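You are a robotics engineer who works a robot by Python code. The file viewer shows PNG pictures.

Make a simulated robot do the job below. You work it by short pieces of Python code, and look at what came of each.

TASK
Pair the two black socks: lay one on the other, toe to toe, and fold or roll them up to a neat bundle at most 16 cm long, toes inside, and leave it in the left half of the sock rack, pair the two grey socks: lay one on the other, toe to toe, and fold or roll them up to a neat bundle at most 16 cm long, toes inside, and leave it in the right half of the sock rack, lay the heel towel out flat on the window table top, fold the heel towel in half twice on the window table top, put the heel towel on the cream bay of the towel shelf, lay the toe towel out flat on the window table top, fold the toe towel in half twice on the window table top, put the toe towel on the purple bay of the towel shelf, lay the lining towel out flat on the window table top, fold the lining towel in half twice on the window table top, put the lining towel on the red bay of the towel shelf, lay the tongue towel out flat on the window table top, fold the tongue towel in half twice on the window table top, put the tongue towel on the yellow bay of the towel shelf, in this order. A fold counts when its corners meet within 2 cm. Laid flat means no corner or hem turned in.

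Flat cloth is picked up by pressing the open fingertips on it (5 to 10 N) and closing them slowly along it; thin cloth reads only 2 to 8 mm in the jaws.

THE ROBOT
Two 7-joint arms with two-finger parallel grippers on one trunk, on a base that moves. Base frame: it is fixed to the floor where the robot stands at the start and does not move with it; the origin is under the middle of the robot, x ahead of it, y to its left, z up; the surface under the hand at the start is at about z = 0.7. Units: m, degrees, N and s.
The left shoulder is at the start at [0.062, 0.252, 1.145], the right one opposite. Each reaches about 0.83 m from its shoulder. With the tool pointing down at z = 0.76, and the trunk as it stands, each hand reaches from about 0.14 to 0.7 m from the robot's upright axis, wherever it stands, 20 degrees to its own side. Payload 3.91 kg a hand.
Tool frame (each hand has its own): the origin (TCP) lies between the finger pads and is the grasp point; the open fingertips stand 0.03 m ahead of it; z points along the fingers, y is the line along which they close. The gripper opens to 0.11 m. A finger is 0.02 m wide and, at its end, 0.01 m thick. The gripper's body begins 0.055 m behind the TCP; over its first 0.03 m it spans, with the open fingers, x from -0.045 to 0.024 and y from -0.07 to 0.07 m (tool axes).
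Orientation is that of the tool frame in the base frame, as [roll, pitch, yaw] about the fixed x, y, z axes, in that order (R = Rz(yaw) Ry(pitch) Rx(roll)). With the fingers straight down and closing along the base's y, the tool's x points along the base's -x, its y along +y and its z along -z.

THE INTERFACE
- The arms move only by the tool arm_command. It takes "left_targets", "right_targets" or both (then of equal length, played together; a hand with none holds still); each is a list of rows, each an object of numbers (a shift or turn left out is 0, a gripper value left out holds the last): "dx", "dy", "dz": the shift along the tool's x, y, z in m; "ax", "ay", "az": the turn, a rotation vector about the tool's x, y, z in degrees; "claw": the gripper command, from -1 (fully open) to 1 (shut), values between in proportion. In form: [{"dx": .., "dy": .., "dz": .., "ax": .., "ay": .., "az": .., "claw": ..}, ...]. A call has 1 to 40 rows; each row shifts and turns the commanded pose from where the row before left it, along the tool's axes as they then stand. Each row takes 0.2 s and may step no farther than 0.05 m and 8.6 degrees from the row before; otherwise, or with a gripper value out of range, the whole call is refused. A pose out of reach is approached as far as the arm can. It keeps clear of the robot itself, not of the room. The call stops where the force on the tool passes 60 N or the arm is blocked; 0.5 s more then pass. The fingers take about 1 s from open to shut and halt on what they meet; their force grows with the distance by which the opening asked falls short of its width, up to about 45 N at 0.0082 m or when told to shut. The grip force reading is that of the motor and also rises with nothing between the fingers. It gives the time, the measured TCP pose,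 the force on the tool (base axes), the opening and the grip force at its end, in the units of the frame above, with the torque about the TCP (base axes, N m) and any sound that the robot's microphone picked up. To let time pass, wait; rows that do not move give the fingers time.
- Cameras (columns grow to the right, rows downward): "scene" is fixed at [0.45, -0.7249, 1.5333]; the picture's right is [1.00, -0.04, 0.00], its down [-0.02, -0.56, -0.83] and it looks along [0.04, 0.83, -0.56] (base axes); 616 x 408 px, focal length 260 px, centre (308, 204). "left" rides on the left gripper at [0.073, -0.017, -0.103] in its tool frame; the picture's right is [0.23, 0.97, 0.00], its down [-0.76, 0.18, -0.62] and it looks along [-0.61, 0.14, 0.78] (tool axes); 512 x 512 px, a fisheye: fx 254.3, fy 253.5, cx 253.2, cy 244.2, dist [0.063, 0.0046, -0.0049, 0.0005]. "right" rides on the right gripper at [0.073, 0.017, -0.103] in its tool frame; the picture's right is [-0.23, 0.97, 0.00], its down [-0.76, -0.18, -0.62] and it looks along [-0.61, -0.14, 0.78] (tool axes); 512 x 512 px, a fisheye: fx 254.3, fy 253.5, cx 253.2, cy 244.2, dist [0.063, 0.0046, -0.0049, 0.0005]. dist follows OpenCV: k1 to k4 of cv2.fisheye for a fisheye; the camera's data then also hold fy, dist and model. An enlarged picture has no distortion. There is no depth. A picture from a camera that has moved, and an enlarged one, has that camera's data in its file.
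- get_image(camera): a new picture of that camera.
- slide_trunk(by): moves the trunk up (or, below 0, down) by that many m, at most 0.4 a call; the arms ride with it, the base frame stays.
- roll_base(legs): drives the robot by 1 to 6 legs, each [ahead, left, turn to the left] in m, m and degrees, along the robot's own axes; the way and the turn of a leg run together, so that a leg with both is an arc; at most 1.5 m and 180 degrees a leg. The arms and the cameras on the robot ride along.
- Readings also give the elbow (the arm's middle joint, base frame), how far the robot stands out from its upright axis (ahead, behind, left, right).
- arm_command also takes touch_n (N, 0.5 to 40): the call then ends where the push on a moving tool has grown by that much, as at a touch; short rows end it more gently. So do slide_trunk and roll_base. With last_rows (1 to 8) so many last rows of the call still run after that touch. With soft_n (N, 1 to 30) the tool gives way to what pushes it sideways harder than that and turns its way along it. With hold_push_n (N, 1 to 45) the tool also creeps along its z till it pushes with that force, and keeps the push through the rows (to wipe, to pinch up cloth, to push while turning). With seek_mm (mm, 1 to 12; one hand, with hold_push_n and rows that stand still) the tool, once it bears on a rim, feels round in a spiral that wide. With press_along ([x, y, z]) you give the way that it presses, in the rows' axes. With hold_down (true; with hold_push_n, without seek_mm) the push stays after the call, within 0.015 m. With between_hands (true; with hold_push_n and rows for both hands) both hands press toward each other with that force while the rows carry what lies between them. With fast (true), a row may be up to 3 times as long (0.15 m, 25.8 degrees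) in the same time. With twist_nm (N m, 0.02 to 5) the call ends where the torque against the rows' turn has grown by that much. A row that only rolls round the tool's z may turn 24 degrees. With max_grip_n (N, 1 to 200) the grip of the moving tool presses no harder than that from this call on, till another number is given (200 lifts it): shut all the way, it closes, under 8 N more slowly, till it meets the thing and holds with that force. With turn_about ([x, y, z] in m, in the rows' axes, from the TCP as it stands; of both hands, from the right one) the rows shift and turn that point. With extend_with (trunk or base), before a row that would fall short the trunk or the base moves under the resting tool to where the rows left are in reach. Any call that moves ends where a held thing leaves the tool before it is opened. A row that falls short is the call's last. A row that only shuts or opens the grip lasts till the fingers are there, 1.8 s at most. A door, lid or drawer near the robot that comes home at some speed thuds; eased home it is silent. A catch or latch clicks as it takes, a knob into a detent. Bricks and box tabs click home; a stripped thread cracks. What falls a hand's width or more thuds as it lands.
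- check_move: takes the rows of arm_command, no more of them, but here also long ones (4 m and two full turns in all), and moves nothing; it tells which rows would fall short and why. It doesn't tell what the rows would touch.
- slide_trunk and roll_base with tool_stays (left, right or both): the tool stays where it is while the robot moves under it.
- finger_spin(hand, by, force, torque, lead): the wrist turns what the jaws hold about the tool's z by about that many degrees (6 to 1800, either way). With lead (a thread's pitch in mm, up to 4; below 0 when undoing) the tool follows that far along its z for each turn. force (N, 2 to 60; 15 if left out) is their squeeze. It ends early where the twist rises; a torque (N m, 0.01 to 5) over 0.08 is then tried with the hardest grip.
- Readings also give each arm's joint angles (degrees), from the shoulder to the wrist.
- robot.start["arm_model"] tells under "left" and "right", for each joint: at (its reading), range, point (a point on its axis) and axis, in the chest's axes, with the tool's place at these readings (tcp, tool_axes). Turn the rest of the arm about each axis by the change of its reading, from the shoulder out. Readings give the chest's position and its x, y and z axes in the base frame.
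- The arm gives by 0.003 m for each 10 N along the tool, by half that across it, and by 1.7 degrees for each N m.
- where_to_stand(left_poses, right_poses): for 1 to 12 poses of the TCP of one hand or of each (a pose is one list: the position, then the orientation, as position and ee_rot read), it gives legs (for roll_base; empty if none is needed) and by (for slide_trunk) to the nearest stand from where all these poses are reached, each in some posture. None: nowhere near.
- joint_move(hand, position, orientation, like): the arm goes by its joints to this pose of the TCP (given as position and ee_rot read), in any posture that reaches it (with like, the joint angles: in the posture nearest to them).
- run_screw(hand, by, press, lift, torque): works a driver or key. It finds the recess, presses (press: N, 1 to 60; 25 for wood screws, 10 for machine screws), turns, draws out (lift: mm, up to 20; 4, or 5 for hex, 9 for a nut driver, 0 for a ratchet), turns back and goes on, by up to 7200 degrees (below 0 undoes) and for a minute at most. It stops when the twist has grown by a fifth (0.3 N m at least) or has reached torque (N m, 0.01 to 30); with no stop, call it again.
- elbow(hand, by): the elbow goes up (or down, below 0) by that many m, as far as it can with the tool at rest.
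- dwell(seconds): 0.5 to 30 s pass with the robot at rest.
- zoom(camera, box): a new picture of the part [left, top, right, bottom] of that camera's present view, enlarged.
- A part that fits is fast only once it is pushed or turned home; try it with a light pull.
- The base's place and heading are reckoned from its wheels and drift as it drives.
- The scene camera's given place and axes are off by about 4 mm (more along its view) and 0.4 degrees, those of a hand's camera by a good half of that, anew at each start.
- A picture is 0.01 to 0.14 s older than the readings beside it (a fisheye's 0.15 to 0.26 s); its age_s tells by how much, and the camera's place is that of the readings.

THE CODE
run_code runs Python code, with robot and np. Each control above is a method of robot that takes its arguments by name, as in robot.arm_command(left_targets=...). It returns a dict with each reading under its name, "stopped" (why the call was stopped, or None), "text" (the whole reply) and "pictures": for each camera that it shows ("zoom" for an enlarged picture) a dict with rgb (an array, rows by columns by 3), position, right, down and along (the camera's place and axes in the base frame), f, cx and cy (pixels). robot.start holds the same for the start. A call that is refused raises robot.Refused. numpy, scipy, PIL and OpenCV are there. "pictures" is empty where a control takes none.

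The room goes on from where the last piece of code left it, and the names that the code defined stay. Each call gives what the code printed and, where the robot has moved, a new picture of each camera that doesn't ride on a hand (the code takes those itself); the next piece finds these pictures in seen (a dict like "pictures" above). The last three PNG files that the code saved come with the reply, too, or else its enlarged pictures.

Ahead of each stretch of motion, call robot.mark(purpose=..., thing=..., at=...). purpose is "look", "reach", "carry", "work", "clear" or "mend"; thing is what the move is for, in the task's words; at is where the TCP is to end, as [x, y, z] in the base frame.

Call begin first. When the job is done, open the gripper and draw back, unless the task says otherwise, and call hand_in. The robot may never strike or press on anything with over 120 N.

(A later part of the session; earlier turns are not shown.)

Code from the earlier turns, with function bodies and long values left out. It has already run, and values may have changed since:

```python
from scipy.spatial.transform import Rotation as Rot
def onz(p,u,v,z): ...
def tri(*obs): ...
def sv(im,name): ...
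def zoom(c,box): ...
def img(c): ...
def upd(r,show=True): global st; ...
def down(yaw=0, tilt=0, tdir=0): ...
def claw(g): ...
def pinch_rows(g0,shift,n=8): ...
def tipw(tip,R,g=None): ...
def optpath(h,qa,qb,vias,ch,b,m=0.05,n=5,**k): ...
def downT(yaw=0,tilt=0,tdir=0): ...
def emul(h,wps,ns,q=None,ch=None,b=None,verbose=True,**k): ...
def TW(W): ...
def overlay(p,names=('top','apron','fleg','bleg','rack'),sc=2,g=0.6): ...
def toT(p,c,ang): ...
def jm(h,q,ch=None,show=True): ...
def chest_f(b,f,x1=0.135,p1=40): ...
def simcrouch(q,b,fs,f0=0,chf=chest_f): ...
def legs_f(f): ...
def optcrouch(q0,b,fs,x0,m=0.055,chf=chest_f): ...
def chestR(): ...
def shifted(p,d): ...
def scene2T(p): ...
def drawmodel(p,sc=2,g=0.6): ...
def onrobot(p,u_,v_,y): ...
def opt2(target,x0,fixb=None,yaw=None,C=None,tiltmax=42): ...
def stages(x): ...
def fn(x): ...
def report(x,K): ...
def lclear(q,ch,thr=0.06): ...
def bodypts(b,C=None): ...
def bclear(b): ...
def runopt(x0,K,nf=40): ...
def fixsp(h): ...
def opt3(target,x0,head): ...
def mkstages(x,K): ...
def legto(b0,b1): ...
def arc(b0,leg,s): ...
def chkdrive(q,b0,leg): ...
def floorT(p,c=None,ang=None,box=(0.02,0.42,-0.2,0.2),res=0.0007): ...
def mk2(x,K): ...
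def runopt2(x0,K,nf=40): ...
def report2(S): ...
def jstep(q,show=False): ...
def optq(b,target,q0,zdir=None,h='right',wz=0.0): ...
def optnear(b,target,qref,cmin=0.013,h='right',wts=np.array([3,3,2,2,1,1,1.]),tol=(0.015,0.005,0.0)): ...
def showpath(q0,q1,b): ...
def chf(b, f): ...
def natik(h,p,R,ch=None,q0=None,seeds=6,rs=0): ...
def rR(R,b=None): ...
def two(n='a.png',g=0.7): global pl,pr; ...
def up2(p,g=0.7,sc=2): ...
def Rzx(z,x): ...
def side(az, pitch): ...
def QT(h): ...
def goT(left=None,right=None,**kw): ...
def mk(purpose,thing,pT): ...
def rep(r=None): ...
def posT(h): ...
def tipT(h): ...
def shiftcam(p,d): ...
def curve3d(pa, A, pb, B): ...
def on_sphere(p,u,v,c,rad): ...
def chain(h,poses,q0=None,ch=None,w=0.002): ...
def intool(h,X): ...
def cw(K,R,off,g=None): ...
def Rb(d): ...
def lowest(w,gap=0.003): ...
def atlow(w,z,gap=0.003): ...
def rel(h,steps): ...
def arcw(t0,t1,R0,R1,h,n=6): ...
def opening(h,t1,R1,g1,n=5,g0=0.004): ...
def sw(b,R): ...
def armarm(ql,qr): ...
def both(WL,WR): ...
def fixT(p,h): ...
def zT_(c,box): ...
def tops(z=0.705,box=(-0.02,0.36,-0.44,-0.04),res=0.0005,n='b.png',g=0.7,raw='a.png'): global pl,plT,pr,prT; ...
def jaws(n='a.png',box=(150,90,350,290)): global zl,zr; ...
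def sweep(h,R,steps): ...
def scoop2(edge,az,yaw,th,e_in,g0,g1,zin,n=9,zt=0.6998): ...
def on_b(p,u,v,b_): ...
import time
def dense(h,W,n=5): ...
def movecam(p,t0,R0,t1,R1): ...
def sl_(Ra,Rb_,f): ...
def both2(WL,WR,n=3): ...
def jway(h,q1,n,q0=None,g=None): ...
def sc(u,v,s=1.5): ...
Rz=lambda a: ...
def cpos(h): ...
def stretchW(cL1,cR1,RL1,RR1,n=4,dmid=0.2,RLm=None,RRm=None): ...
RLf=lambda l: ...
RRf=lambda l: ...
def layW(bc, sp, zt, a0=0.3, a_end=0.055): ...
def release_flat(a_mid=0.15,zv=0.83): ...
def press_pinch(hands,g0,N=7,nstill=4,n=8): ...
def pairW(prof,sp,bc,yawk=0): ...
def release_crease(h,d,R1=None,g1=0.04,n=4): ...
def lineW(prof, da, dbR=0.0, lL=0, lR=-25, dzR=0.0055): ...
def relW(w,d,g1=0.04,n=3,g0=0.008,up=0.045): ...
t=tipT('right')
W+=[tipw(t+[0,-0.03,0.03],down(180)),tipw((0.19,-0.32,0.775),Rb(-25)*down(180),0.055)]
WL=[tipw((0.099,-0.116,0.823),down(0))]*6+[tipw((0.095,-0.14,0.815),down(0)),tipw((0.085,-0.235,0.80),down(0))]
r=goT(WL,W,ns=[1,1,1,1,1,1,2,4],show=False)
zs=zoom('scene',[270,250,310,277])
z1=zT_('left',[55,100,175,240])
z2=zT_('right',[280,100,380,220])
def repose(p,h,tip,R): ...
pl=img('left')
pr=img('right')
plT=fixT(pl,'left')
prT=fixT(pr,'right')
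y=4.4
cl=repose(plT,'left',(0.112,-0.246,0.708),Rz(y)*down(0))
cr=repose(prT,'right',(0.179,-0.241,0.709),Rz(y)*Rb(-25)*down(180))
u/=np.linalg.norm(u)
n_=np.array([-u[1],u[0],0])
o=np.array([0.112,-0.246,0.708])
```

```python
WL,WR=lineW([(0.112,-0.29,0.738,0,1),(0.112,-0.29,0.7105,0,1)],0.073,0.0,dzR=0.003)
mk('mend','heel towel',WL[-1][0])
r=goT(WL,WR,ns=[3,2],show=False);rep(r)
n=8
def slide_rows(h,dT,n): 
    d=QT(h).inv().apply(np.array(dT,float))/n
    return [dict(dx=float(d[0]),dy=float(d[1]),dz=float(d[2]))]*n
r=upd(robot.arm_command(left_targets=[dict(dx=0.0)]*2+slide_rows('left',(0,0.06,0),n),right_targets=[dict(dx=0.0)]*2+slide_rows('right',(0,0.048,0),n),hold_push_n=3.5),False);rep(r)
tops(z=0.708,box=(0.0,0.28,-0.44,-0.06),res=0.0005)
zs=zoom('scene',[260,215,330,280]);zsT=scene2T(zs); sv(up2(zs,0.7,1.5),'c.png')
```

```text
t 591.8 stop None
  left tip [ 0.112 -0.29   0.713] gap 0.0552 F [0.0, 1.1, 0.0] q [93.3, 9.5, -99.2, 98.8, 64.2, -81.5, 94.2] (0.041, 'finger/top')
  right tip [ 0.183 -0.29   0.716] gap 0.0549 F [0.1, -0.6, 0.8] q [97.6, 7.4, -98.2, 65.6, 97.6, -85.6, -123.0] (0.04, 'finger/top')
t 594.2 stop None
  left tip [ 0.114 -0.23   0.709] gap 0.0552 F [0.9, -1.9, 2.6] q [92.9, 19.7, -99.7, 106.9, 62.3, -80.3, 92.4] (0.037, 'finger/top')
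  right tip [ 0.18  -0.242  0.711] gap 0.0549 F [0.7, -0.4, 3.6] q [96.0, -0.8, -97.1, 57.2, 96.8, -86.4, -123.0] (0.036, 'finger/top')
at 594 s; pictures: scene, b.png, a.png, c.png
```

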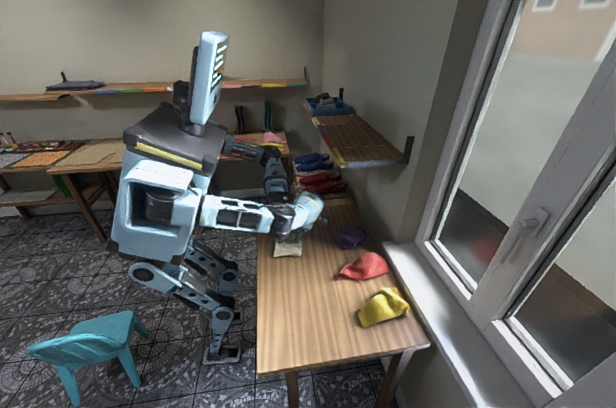

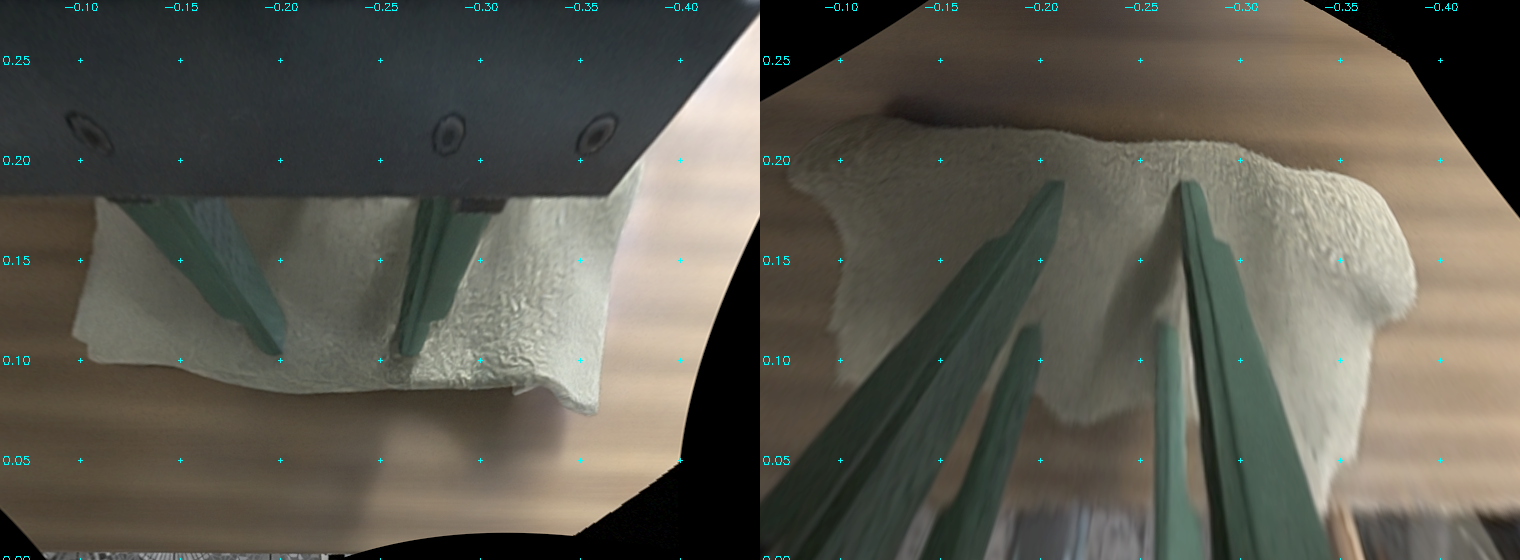

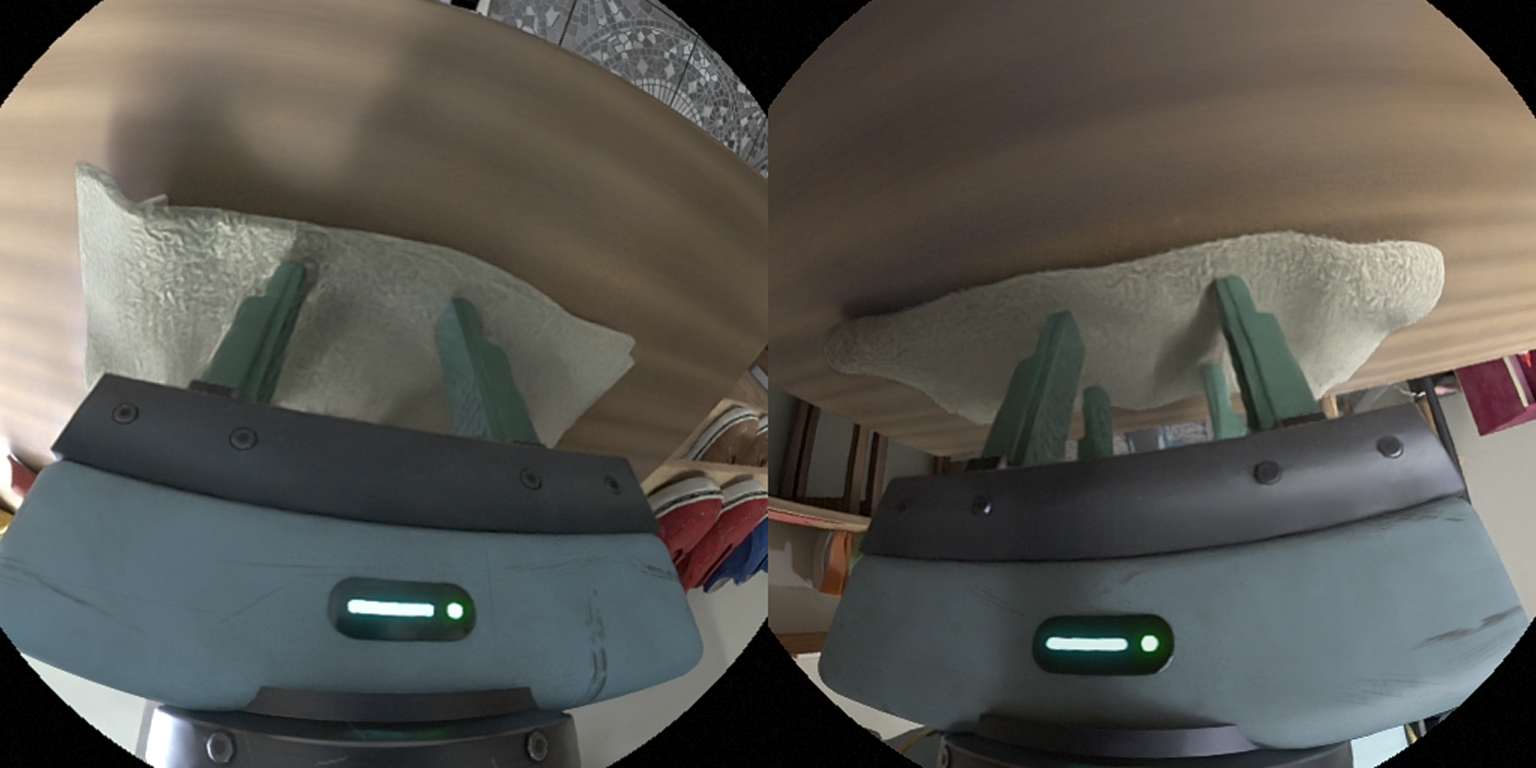

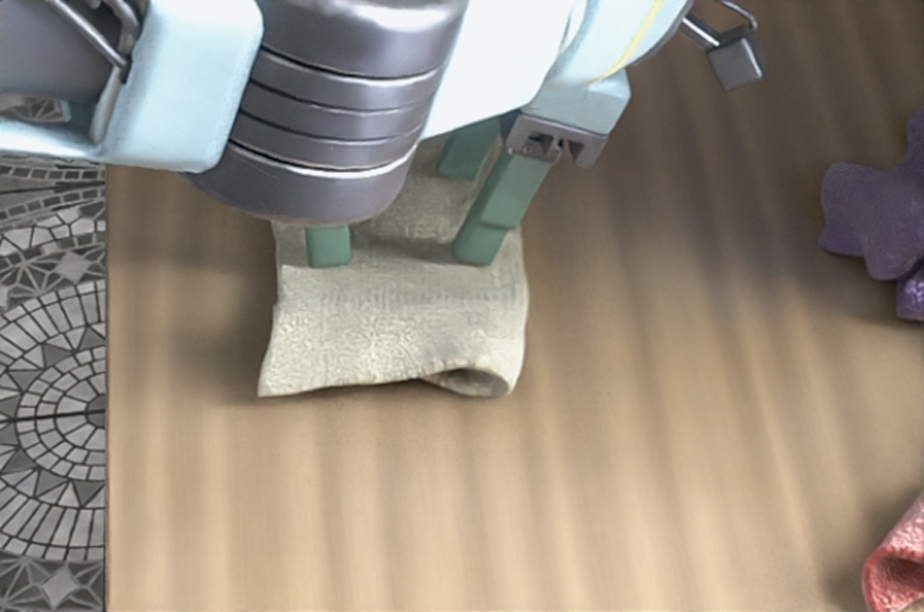

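```python
mk('work','heel towel',posT('left'))
a={'left_targets':[dict(claw=claw(0.055))]*2+pinch_rows(0.055,0,8),'right_targets':[dict(claw=claw(0.055))]*2+pinch_rows(0.055,0,8)}
r=upd(robot.arm_command(**a,hold_push_n=9),False);rep(r)
tops(z=0.708,box=(0.0,0.28,-0.44,-0.06),res=0.0005)
zs=zoom('scene',[260,215,330,280]);zsT=scene2T(zs); sv(up2(zs,0.7,1.5),'c.png')
```

```text
t 602.9 stop None
  left tip [ 0.113 -0.23   0.707] gap 0.0089 F [0.3, 1.2, 7.2] q [92.6, 19.7, -99.5, 106.5, 62.3, -80.6, 92.1] (0.036, 'finger/top')
  right tip [ 0.178 -0.243  0.709] gap 0.0082 F [-0.7, 0.4, 10.9] q [95.6, -0.8, -96.8, 57.2, 96.7, -86.3, -123.3] (0.035, 'finger/top')
at 603 s; pictures: scene, b.png, a.png, c.png
```

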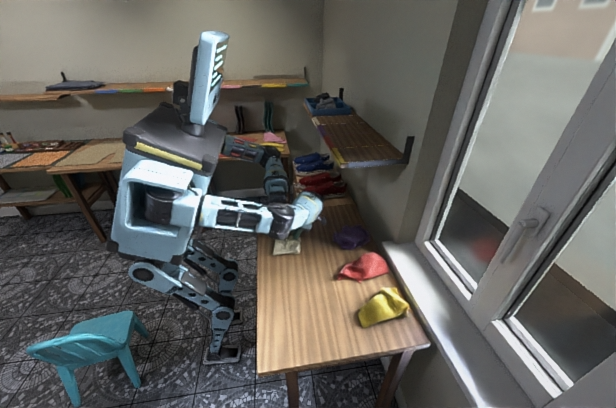

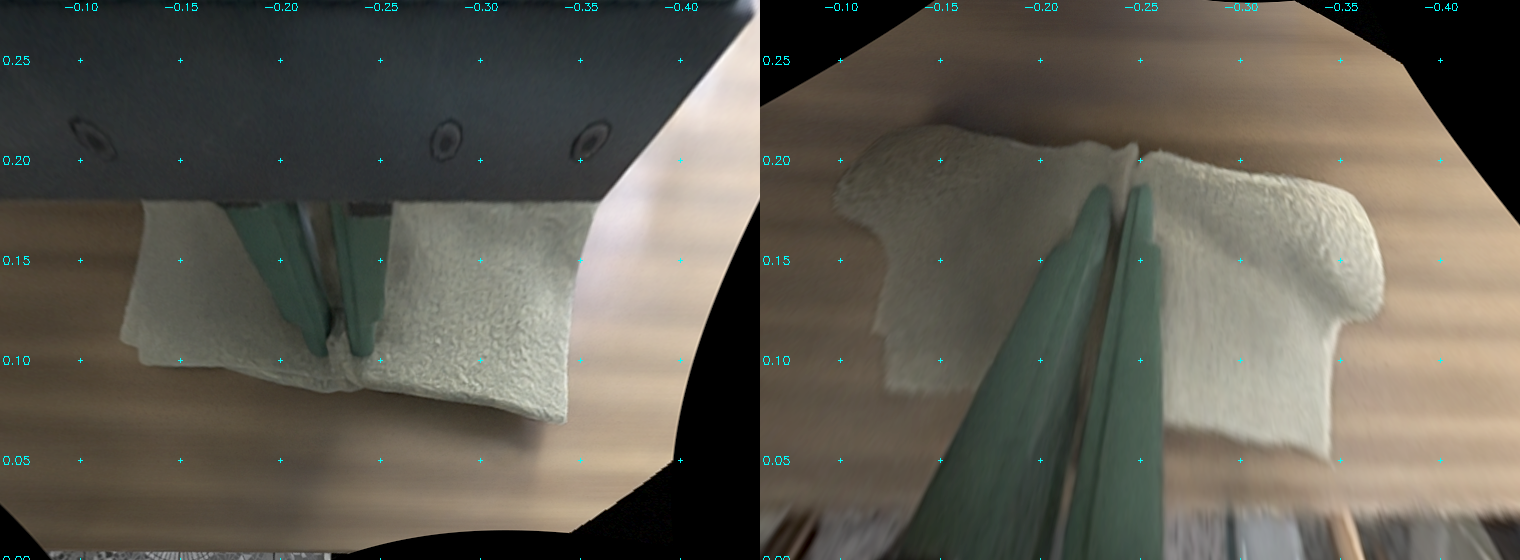

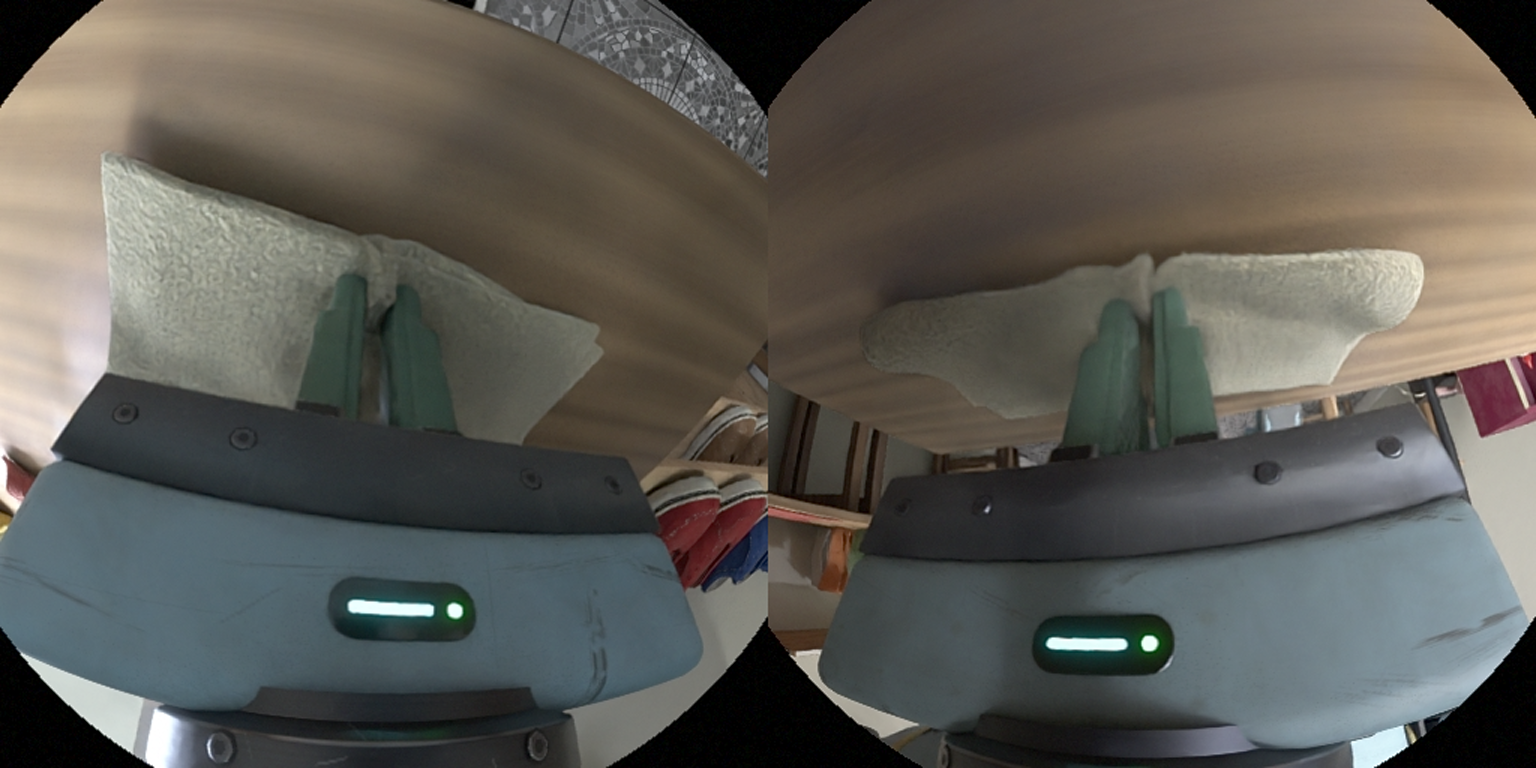

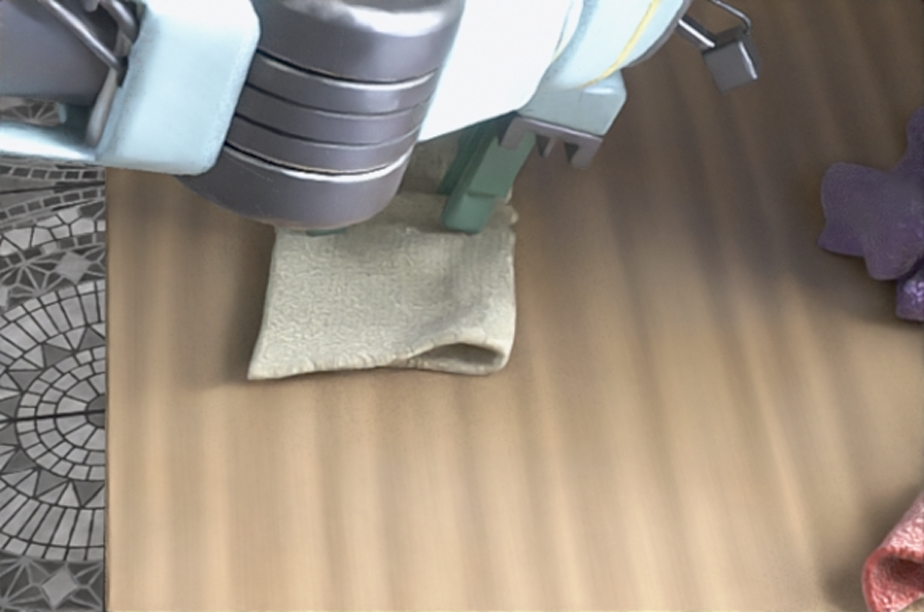

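```python
tl,tr=tipT('left'),tipT('right');da,dbR,dzR=(tr-tl);a0,b0=tl[:2];print(da,dbR,dzR)
def lineW2(prof,da,dbR,dzR,lR=-25):
    # pads keep their own yaw; the line between the hands is turned straight as yf goes to 0
    WL=[];WR=[];y0=np.degrees(np.arctan2(dbR,da))
    for a,b,z,sl,yf in prof:
        Rs=Rot.from_euler('x',sl,degrees=True);u=Rz(y0*yf).apply([np.hypot(da,dbR),0,0])
        WL.append(tipw((a,b,z),Rs*down(0)));WR.append(tipw(np.array((a,b,z+dzR))+u,Rs*Rb(lR)*down(180)))
    return WL,WR
WL,WR=lineW2([(a0,b0,0.76,0,0.9),(a0-0.005,b0-0.004,0.81,0,0.4),(a0-0.022,b0-0.008,0.84,0,0)],da+0.0015,dbR,dzR)
mk('work','heel towel',WL[-1][0])
r=goT(WL,WR,ns=[3,2,2],show=False);rep(r)
time.sleep(2)
zl=zT_('left',[150,90,350,290]);zr=zT_('right',[130,0,370,260]);sv(np.hstack([up2(zl,0.6,sc=1.5),up2(zr,sc=1.5)]),'a.png')
zs=zoom('scene',[260,210,310,260]);zsT=scene2T(zs); sv(up2(zs,0.7,1.5),'c.png')
```

```text
0.06482447266572439 -0.01234229805351561 0.0021558499259297648
t 604.6 stop None
  left tip [ 0.09  -0.239  0.838] gap 0.0085 F [4.0, 0.6, -0.3] q [102.7, 19.2, -90.0, 119.6, 75.5, -92.7, 101.1] (0.16, 'fore/shelf')
  right tip [ 0.158 -0.238  0.839] gap 0.0071 F [-4.0, -1.2, -0.2] q [106.0, 4.9, -90.6, 76.7, 102.7, -94.4, -109.0] (0.059, 'fore/shelf')
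at 607 s; pictures: scene, a.png, c.png
```

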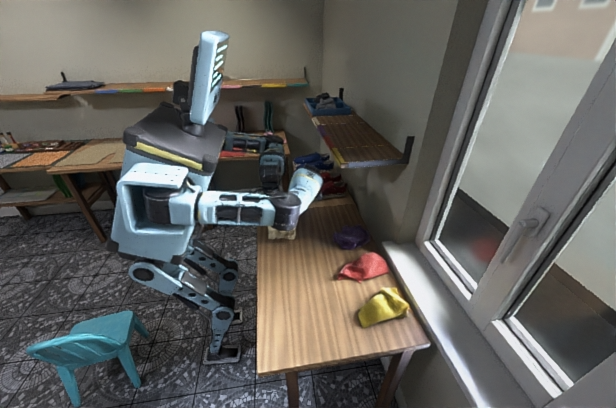

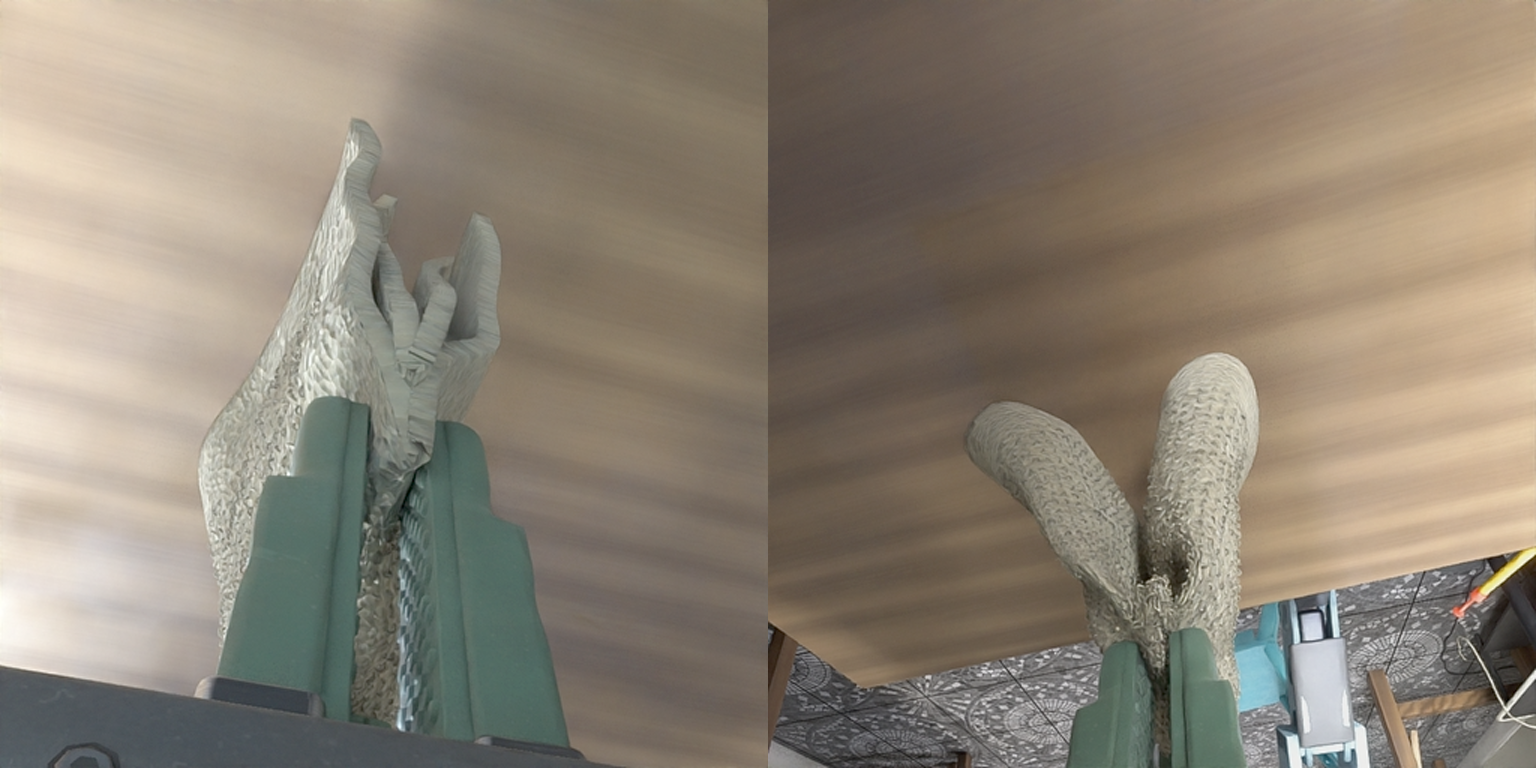

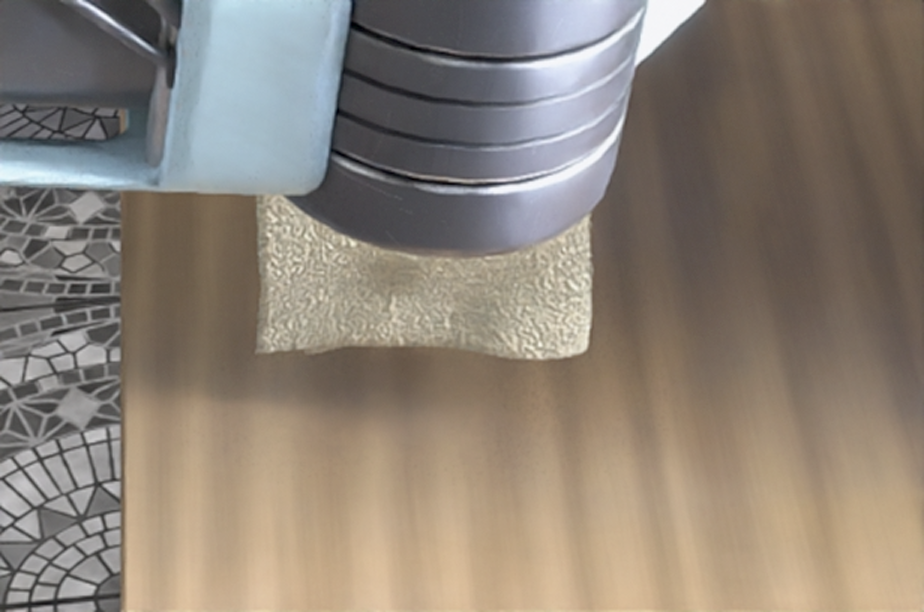

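```python
for nm,z_,uv in(('Pt',zl,(358,120)),('Pb',zl,(390,198)),('Qb',zl,(450,262)),('Qt',zl,(480,215))):
    print(nm,[onz(z_,uv[0]/1.5,uv[1]/1.5,zz).round(3) for zz in(0.72,0.74)])
print(tri((zl,358/1.5,120/1.5),(zsT,261/1.5,350/1.5)),tri((zl,390/1.5,198/1.5),(zsT,310/1.5,351/1.5)))
for nm,uv in(('Qcrease',(985-768,405)),('Pcrease',(1215-768,355))):
    print(nm,[onz(zr,uv[0]/1.5,uv[1]/1.5,zz).round(3) for zz in(0.72,0.735,0.75)])
print(tri((zr,(1215-768)/1.5,355/1.5),(zsT,590/1.5,345/1.5)))
z1=zT_('left',[225,110,305,190]);sv(up2(z1,0.7,sc=1.5),'a.png')
```

```text
Pt [array([ 0.058, -0.255,  0.72 ]), array([ 0.055, -0.255,  0.74 ])]
Pb [array([ 0.074, -0.242,  0.72 ]), array([ 0.07 , -0.243,  0.74 ])]
Qb [array([ 0.087, -0.222,  0.72 ]), array([ 0.082, -0.224,  0.74 ])]
Qt [array([ 0.073, -0.217,  0.72 ]), array([ 0.069, -0.22 ,  0.74 ])]
(array([ 0.0548, -0.255 ,  0.7265]), [0.0021, 0.0021]) (array([ 0.0733, -0.2426,  0.7131]), [0.0027, 0.0027])
Qcrease [array([ 0.177, -0.185,  0.72 ]), array([ 0.185, -0.19 ,  0.735]), array([ 0.193, -0.196,  0.75 ])]
Pcrease [array([ 0.172, -0.273,  0.72 ]), array([ 0.18 , -0.271,  0.735]), array([ 0.188, -0.27 ,  0.75 ])]
(array([ 0.1758, -0.2723,  0.7263]), [0.0002, 0.0002])
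at 607 s; pictures: a.png
```

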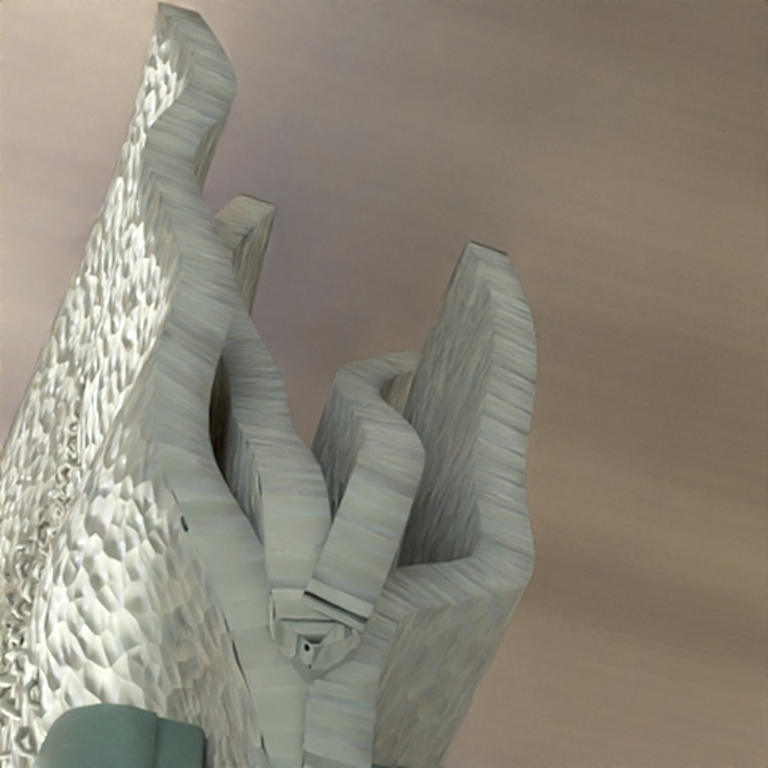

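```python
tl,tr=tipT('left'),tipT('right');da,dbR,dzR=(tr-tl);a0,b0=tl[:2];da-=0.001
prof=[(a0,-0.205,0.835,22,0),(a0,-0.215,0.812,24,0),(a0,-0.24,0.795,24,0),(a0+0.003,-0.28,0.765,22,0),(a0+0.008,-0.32,0.732,19,0),(a0+0.01,-0.337,0.7195,16,0)]
WL,WR=lineW2(prof,da,0.0,dzR)
both2(WL,WR,1);goT(WL,WR,ns=[4,2,2,2,2,2],check=True)
```

```text
0.0 0.0 (0.018, 'body', 'body') [ 106   10  -96  111   82 -108  104] (0.151, 'fore/shelf') [  99   12  -83   82  103  -81 -119] (0.071, 'fore/shelf')
0.0 0.0 (0.018, 'body', 'body') [ 105    7  -99  107   80 -107  103] (0.129, 'finger/top') [  96   14  -84   82  102  -79 -122] (0.087, 'fore/shelf')
0.0 0.0 (0.019, 'body', 'body') [ 103    3 -100  102   79 -106  103] (0.112, 'finger/top') [  94   17  -84   84  102  -78 -125] (0.1, 'fore/shelf')
0.0 0.0 (0.019, 'body', 'body') [ 100   -3 -102   93   76 -102  100] (0.083, 'finger/top') [  93   21  -86   84  101  -78 -128] (0.081, 'finger/top')
0.0 0.0 (0.018, 'body', 'body') [  97   -9 -103   83   73  -97   97] (0.053, 'finger/top') [  91   24  -88   82   99  -79 -132] (0.049, 'finger/top')
0.0 0.0 (0.018, 'body', 'body') [  95  -10 -103   80   71  -94   95] (0.041, 'finger/top') [  91   24  -89   80   98  -80 -132] (0.038, 'finger/top')
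[4, 2, 2, 2, 2, 2] every row is in reach
at 607 s; pictures: scene
```

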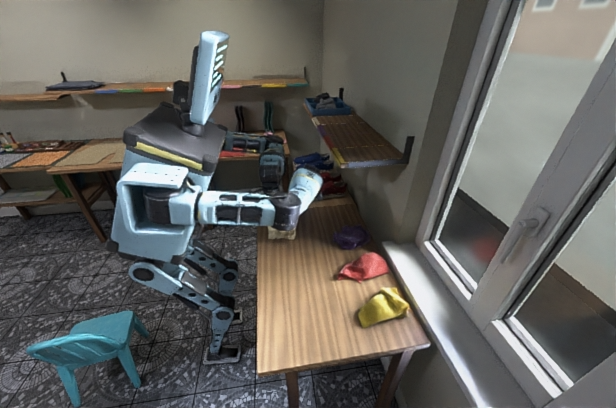

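```python
prof=[(a0+0.012,-0.205,0.835,22,0),(a0+0.008,-0.215,0.812,24,0),(a0,-0.24,0.795,24,0),(a0-0.002,-0.28,0.765,22,0),(a0-0.002,-0.32,0.732,19,0),(a0-0.002,-0.337,0.7195,16,0)]
WL,WR=lineW2(prof,da,0.0,dzR)
mk('work','heel towel',WL[-1][0])
r=goT(WL,WR,ns=[4,2,2,2,2,2],show=False);rep(r)
tops(z=0.712,box=(0.0,0.24,-0.40,-0.16),res=0.00035)
z1=zT_('left',[290,130,430,270]);sv(up2(z1,0.7,sc=1.5),'c.png')
```

```text
t 609.7 stop None
  left tip [ 0.089 -0.335  0.717] gap 0.0084 F [1.6, 1.7, 1.9] q [100.7, -11.3, -109.8, 81.8, 78.2, -87.9, 98.9] (0.04, 'finger/top')
  right tip [ 0.156 -0.336  0.721] gap 0.0049 F [-1.9, 0.2, 3.6] q [90.9, 25.9, -89.6, 83.9, 97.5, -78.1, -130.8] (0.039, 'finger/top')
at 610 s; pictures: scene, b.png, a.png, c.png
```

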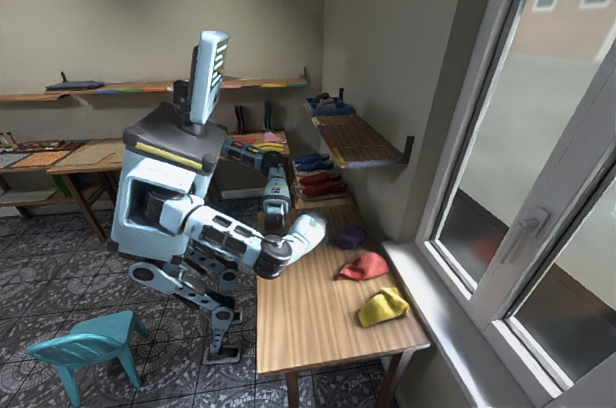

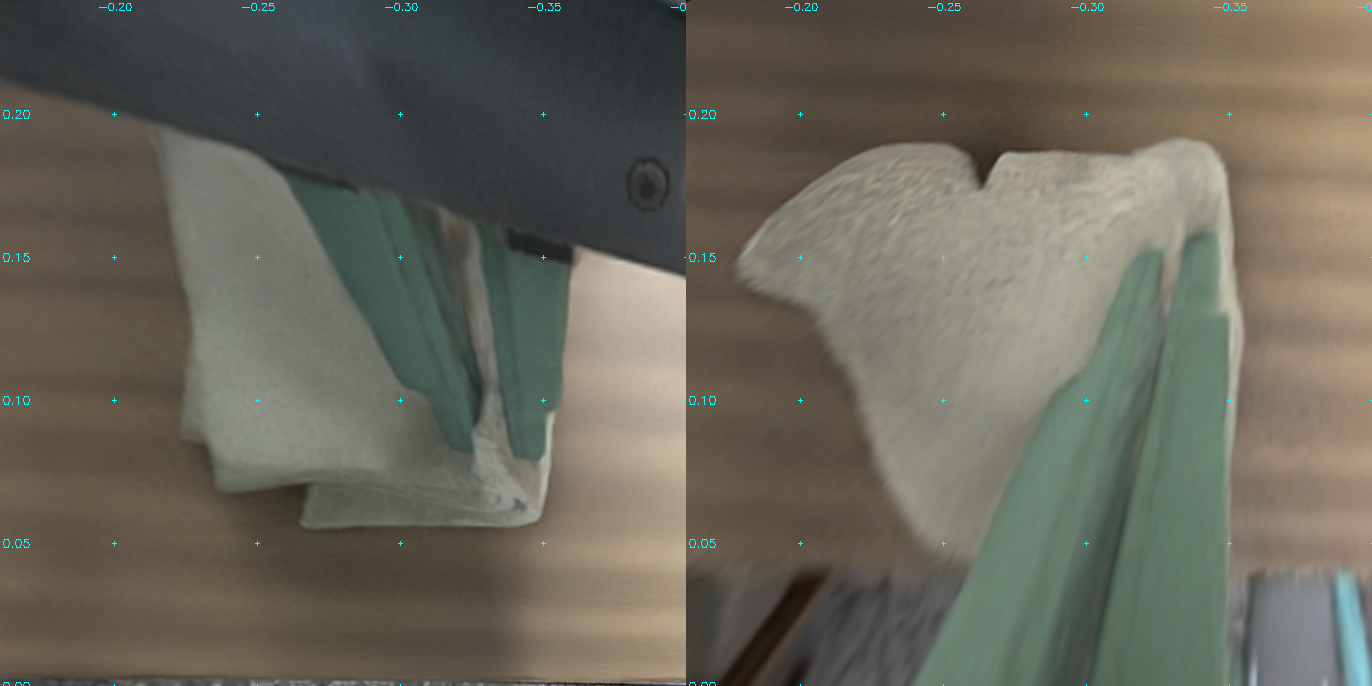

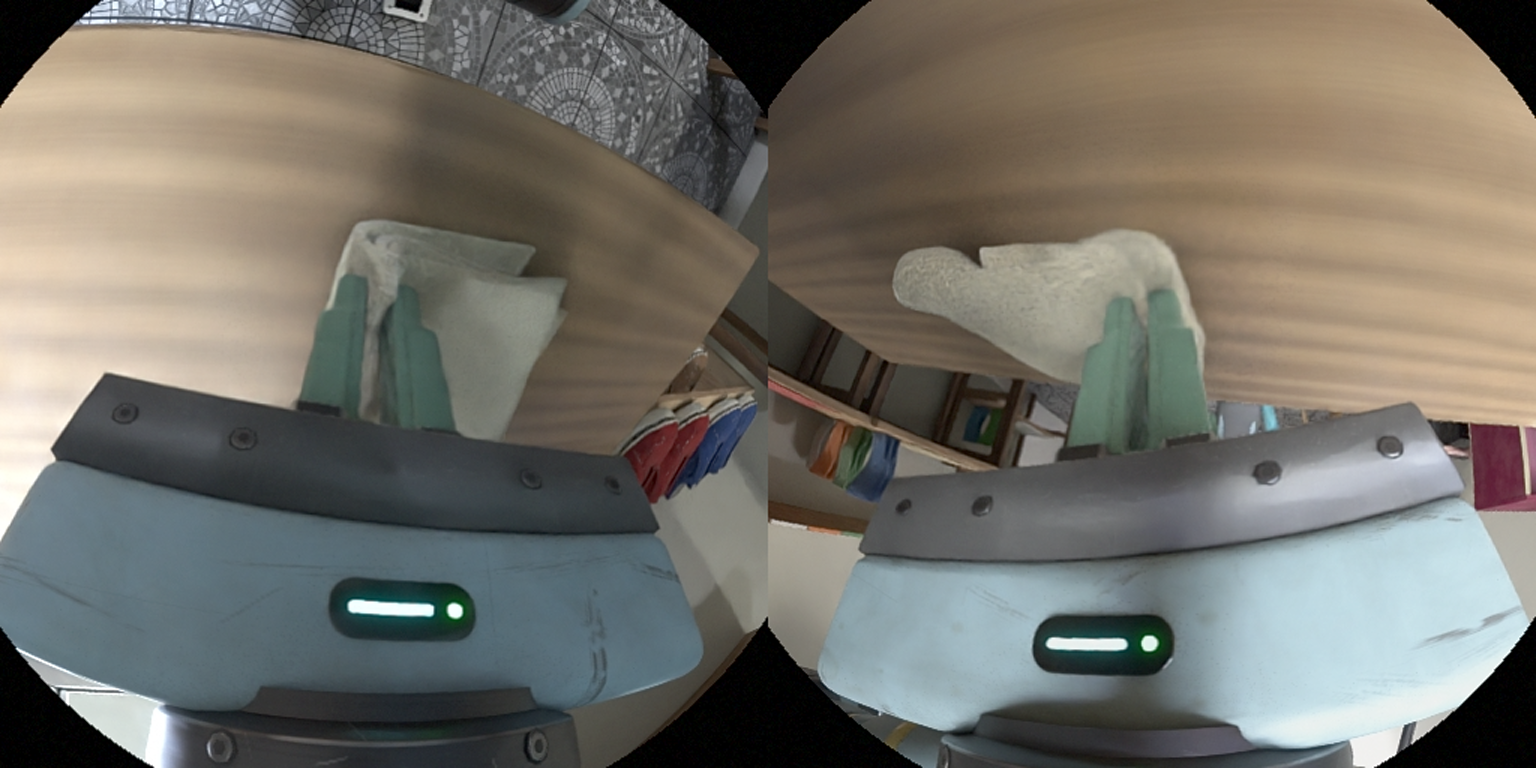

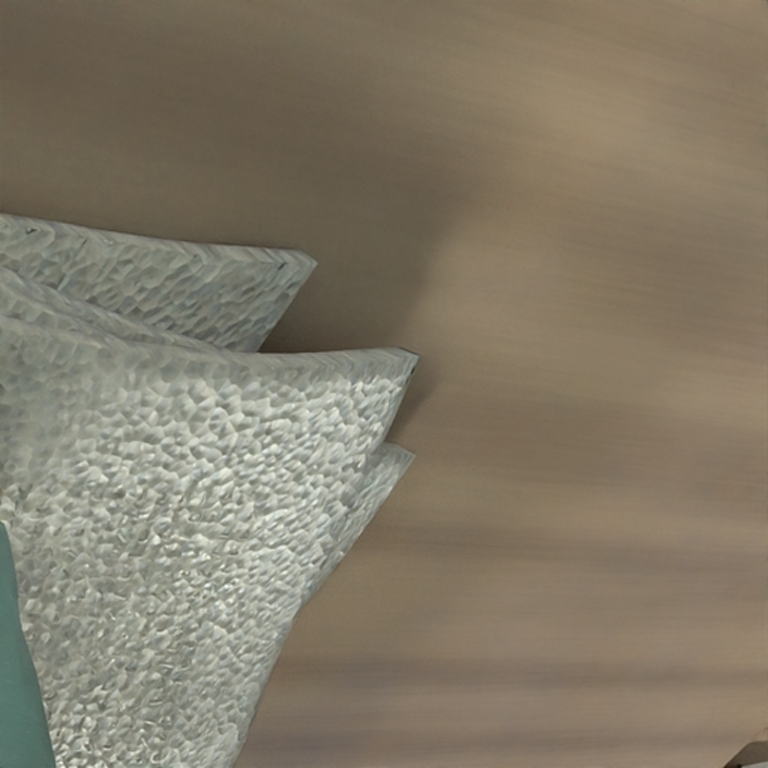

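```python
tl,tr=tipT('left'),tipT('right')
d1=np.array([-0.004,-0.012,0.012]);d2=np.array([-0.014,-0.042,0.008])
WL=[tipw(tl+d,QT('left')) for d in(d1,d2)];WR=[tipw(tr+d+[-0.001,0,-0.002],QT('right')) for d in(d1,d2)]
mk('work','heel towel',WL[-1][0])
r=goT(WL,WR,ns=[2,4],show=False);rep(r)
tops(z=0.712,box=(0.0,0.24,-0.43,-0.19),res=0.00035)
z1=zT_('left',[290,130,430,270]);sv(up2(z1,0.7,sc=1.5),'c.png')
```

```text
t 611.6 stop None
  left tip [ 0.075 -0.377  0.724] gap 0.0085 F [-0.1, 0.0, 0.1] q [97.9, -17.8, -106.9, 75.0, 77.1, -91.1, 98.3] (0.047, 'finger/top')
  right tip [ 0.141 -0.379  0.726] gap 0.0048 F [-0.5, 0.8, 1.4] q [90.4, 33.2, -89.0, 90.6, 97.0, -78.6, -131.0] (0.045, 'finger/top')
at 612 s; pictures: scene, b.png, a.png, c.png
```

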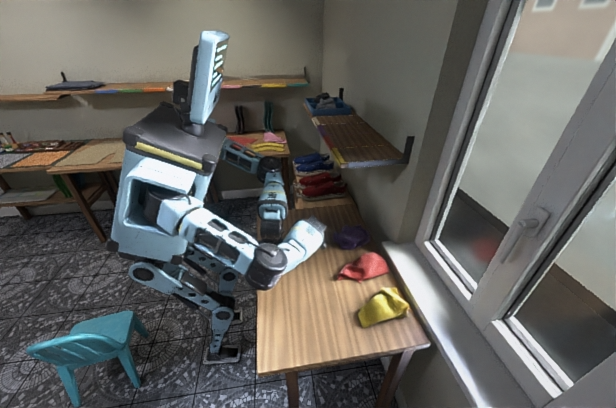

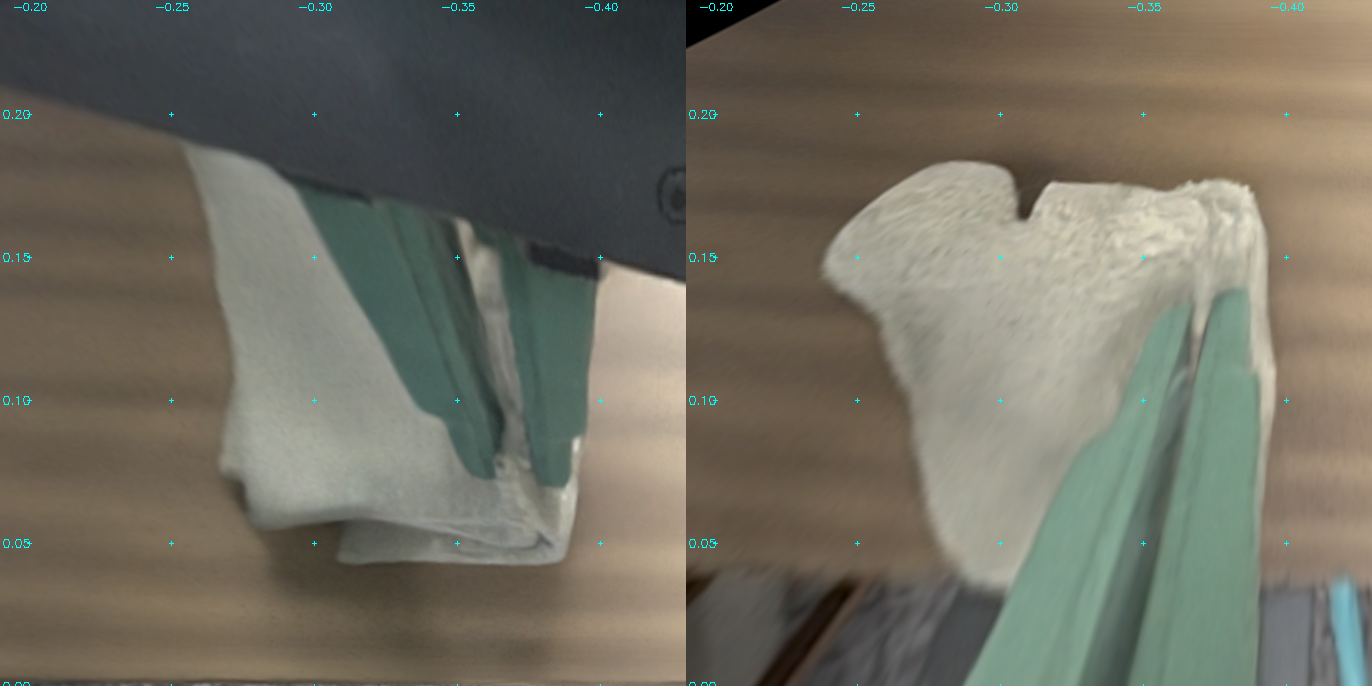

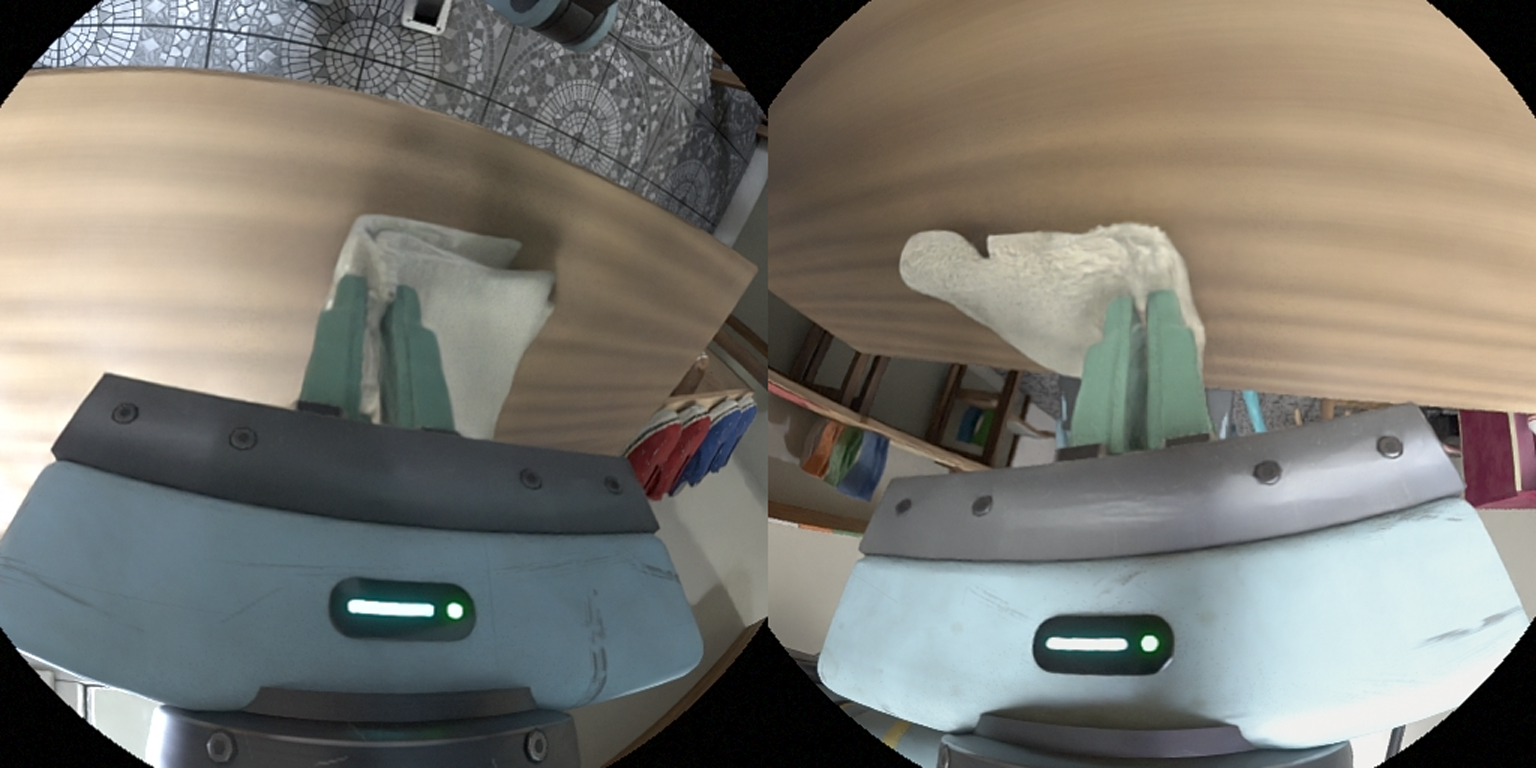

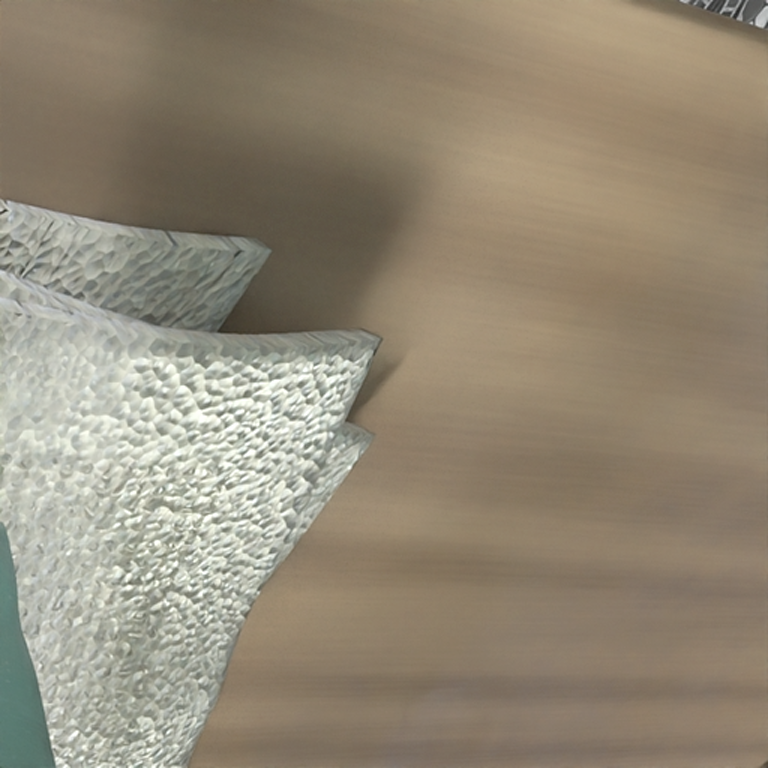

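```python
tl,tr=tipT('left'),tipT('right');da=0.0665;dzR=0.001
def pairP(prof,da=da,dzR=dzR,lL=0,lR=-25):
    # rows: (a,b,z of the middle between the tips, yaw of the pair, side-lean); yaw 0: left near / right far; -90: side by side
    WL=[];WR=[]
    for a,b,z,y,sl in prof:
        Rp=Rz(y)*Rot.from_euler('x',sl,degrees=True);c=np.array([a,b,z]);u=Rp.apply([da/2,0,dzR/2])
        WL.append(tipw(c-u,Rp*Rb(lL)*down(0)));WR.append(tipw(c+u,Rp*Rb(lR)*down(180)))
    return WL,WR
prof=[(0.10,-0.345,0.775,0,10),(0.085,-0.30,0.84,-20,0),(0.03,-0.27,0.845,-60,-15),(-0.04,-0.258,0.815,-90,-30),(-0.04,-0.258,0.745,-90,-32),(0.0,-0.258,0.728,-90,-32),(0.14,-0.258,0.722,-90,-30)]
WL,WR=pairP(prof);print(WL[-1][1].apply([0,0,1]).round(2))
both2(WL,WR,1);ns=[3,3,4,4,3,2,5];goT(WL,WR,ns=ns,check=True)
```

```text
[-0.5  -0.   -0.87]
0.0 0.0 (0.017, 'body', 'body') [ 103   -7 -102   94   77  -91  105] (0.099, 'finger/top') [  96   28  -90   95   98  -84 -118] (0.096, 'finger/top')
0.0 0.0 (0.018, 'body', 'body') [108   9 -96 118  79 -88  91] (0.149, 'elbow/shelf') [103  26 -88 102 101 -86 -86] (0.102, 'fore/shelf')
0.0 0.0 (0.018, 'body', 'body') [104  23 -93 128  86 -80  45] (0.167, 'elbow/shelf') [102  30 -90 117 101 -76 -34] (0.163, 'fore/shelf')
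0.0 0.0 (0.017, 'body', 'body') [ 97  22 -95 122  97 -84  10] (0.128, 'finger/top') [ 91  37 -93 130  91 -63   2] (0.126, 'finger/top')
0.0 0.0 (0.018, 'body', 'body') [  90   21 -100  114   91  -80    3] (0.057, 'finger/top') [ 85  36 -97 121  88 -59  -6] (0.055, 'finger/top')
0.0 0.0 (0.018, 'body', 'body') [ 90  20 -99 105  93 -81  -5] (0.039, 'finger/top') [ 85  34 -96 112  93 -61 -14] (0.037, 'finger/top')
0.0 0.0 (0.018, 'body', 'body') [ 94  14 -95  76  98 -88 -27] (0.035, 'finger/top') [ 88  25 -89  83 104 -71 -34] (0.033, 'finger/top')
[3, 3, 6, 5, 3, 2, 5] every row is in reach
at 612 s; pictures: scene
```

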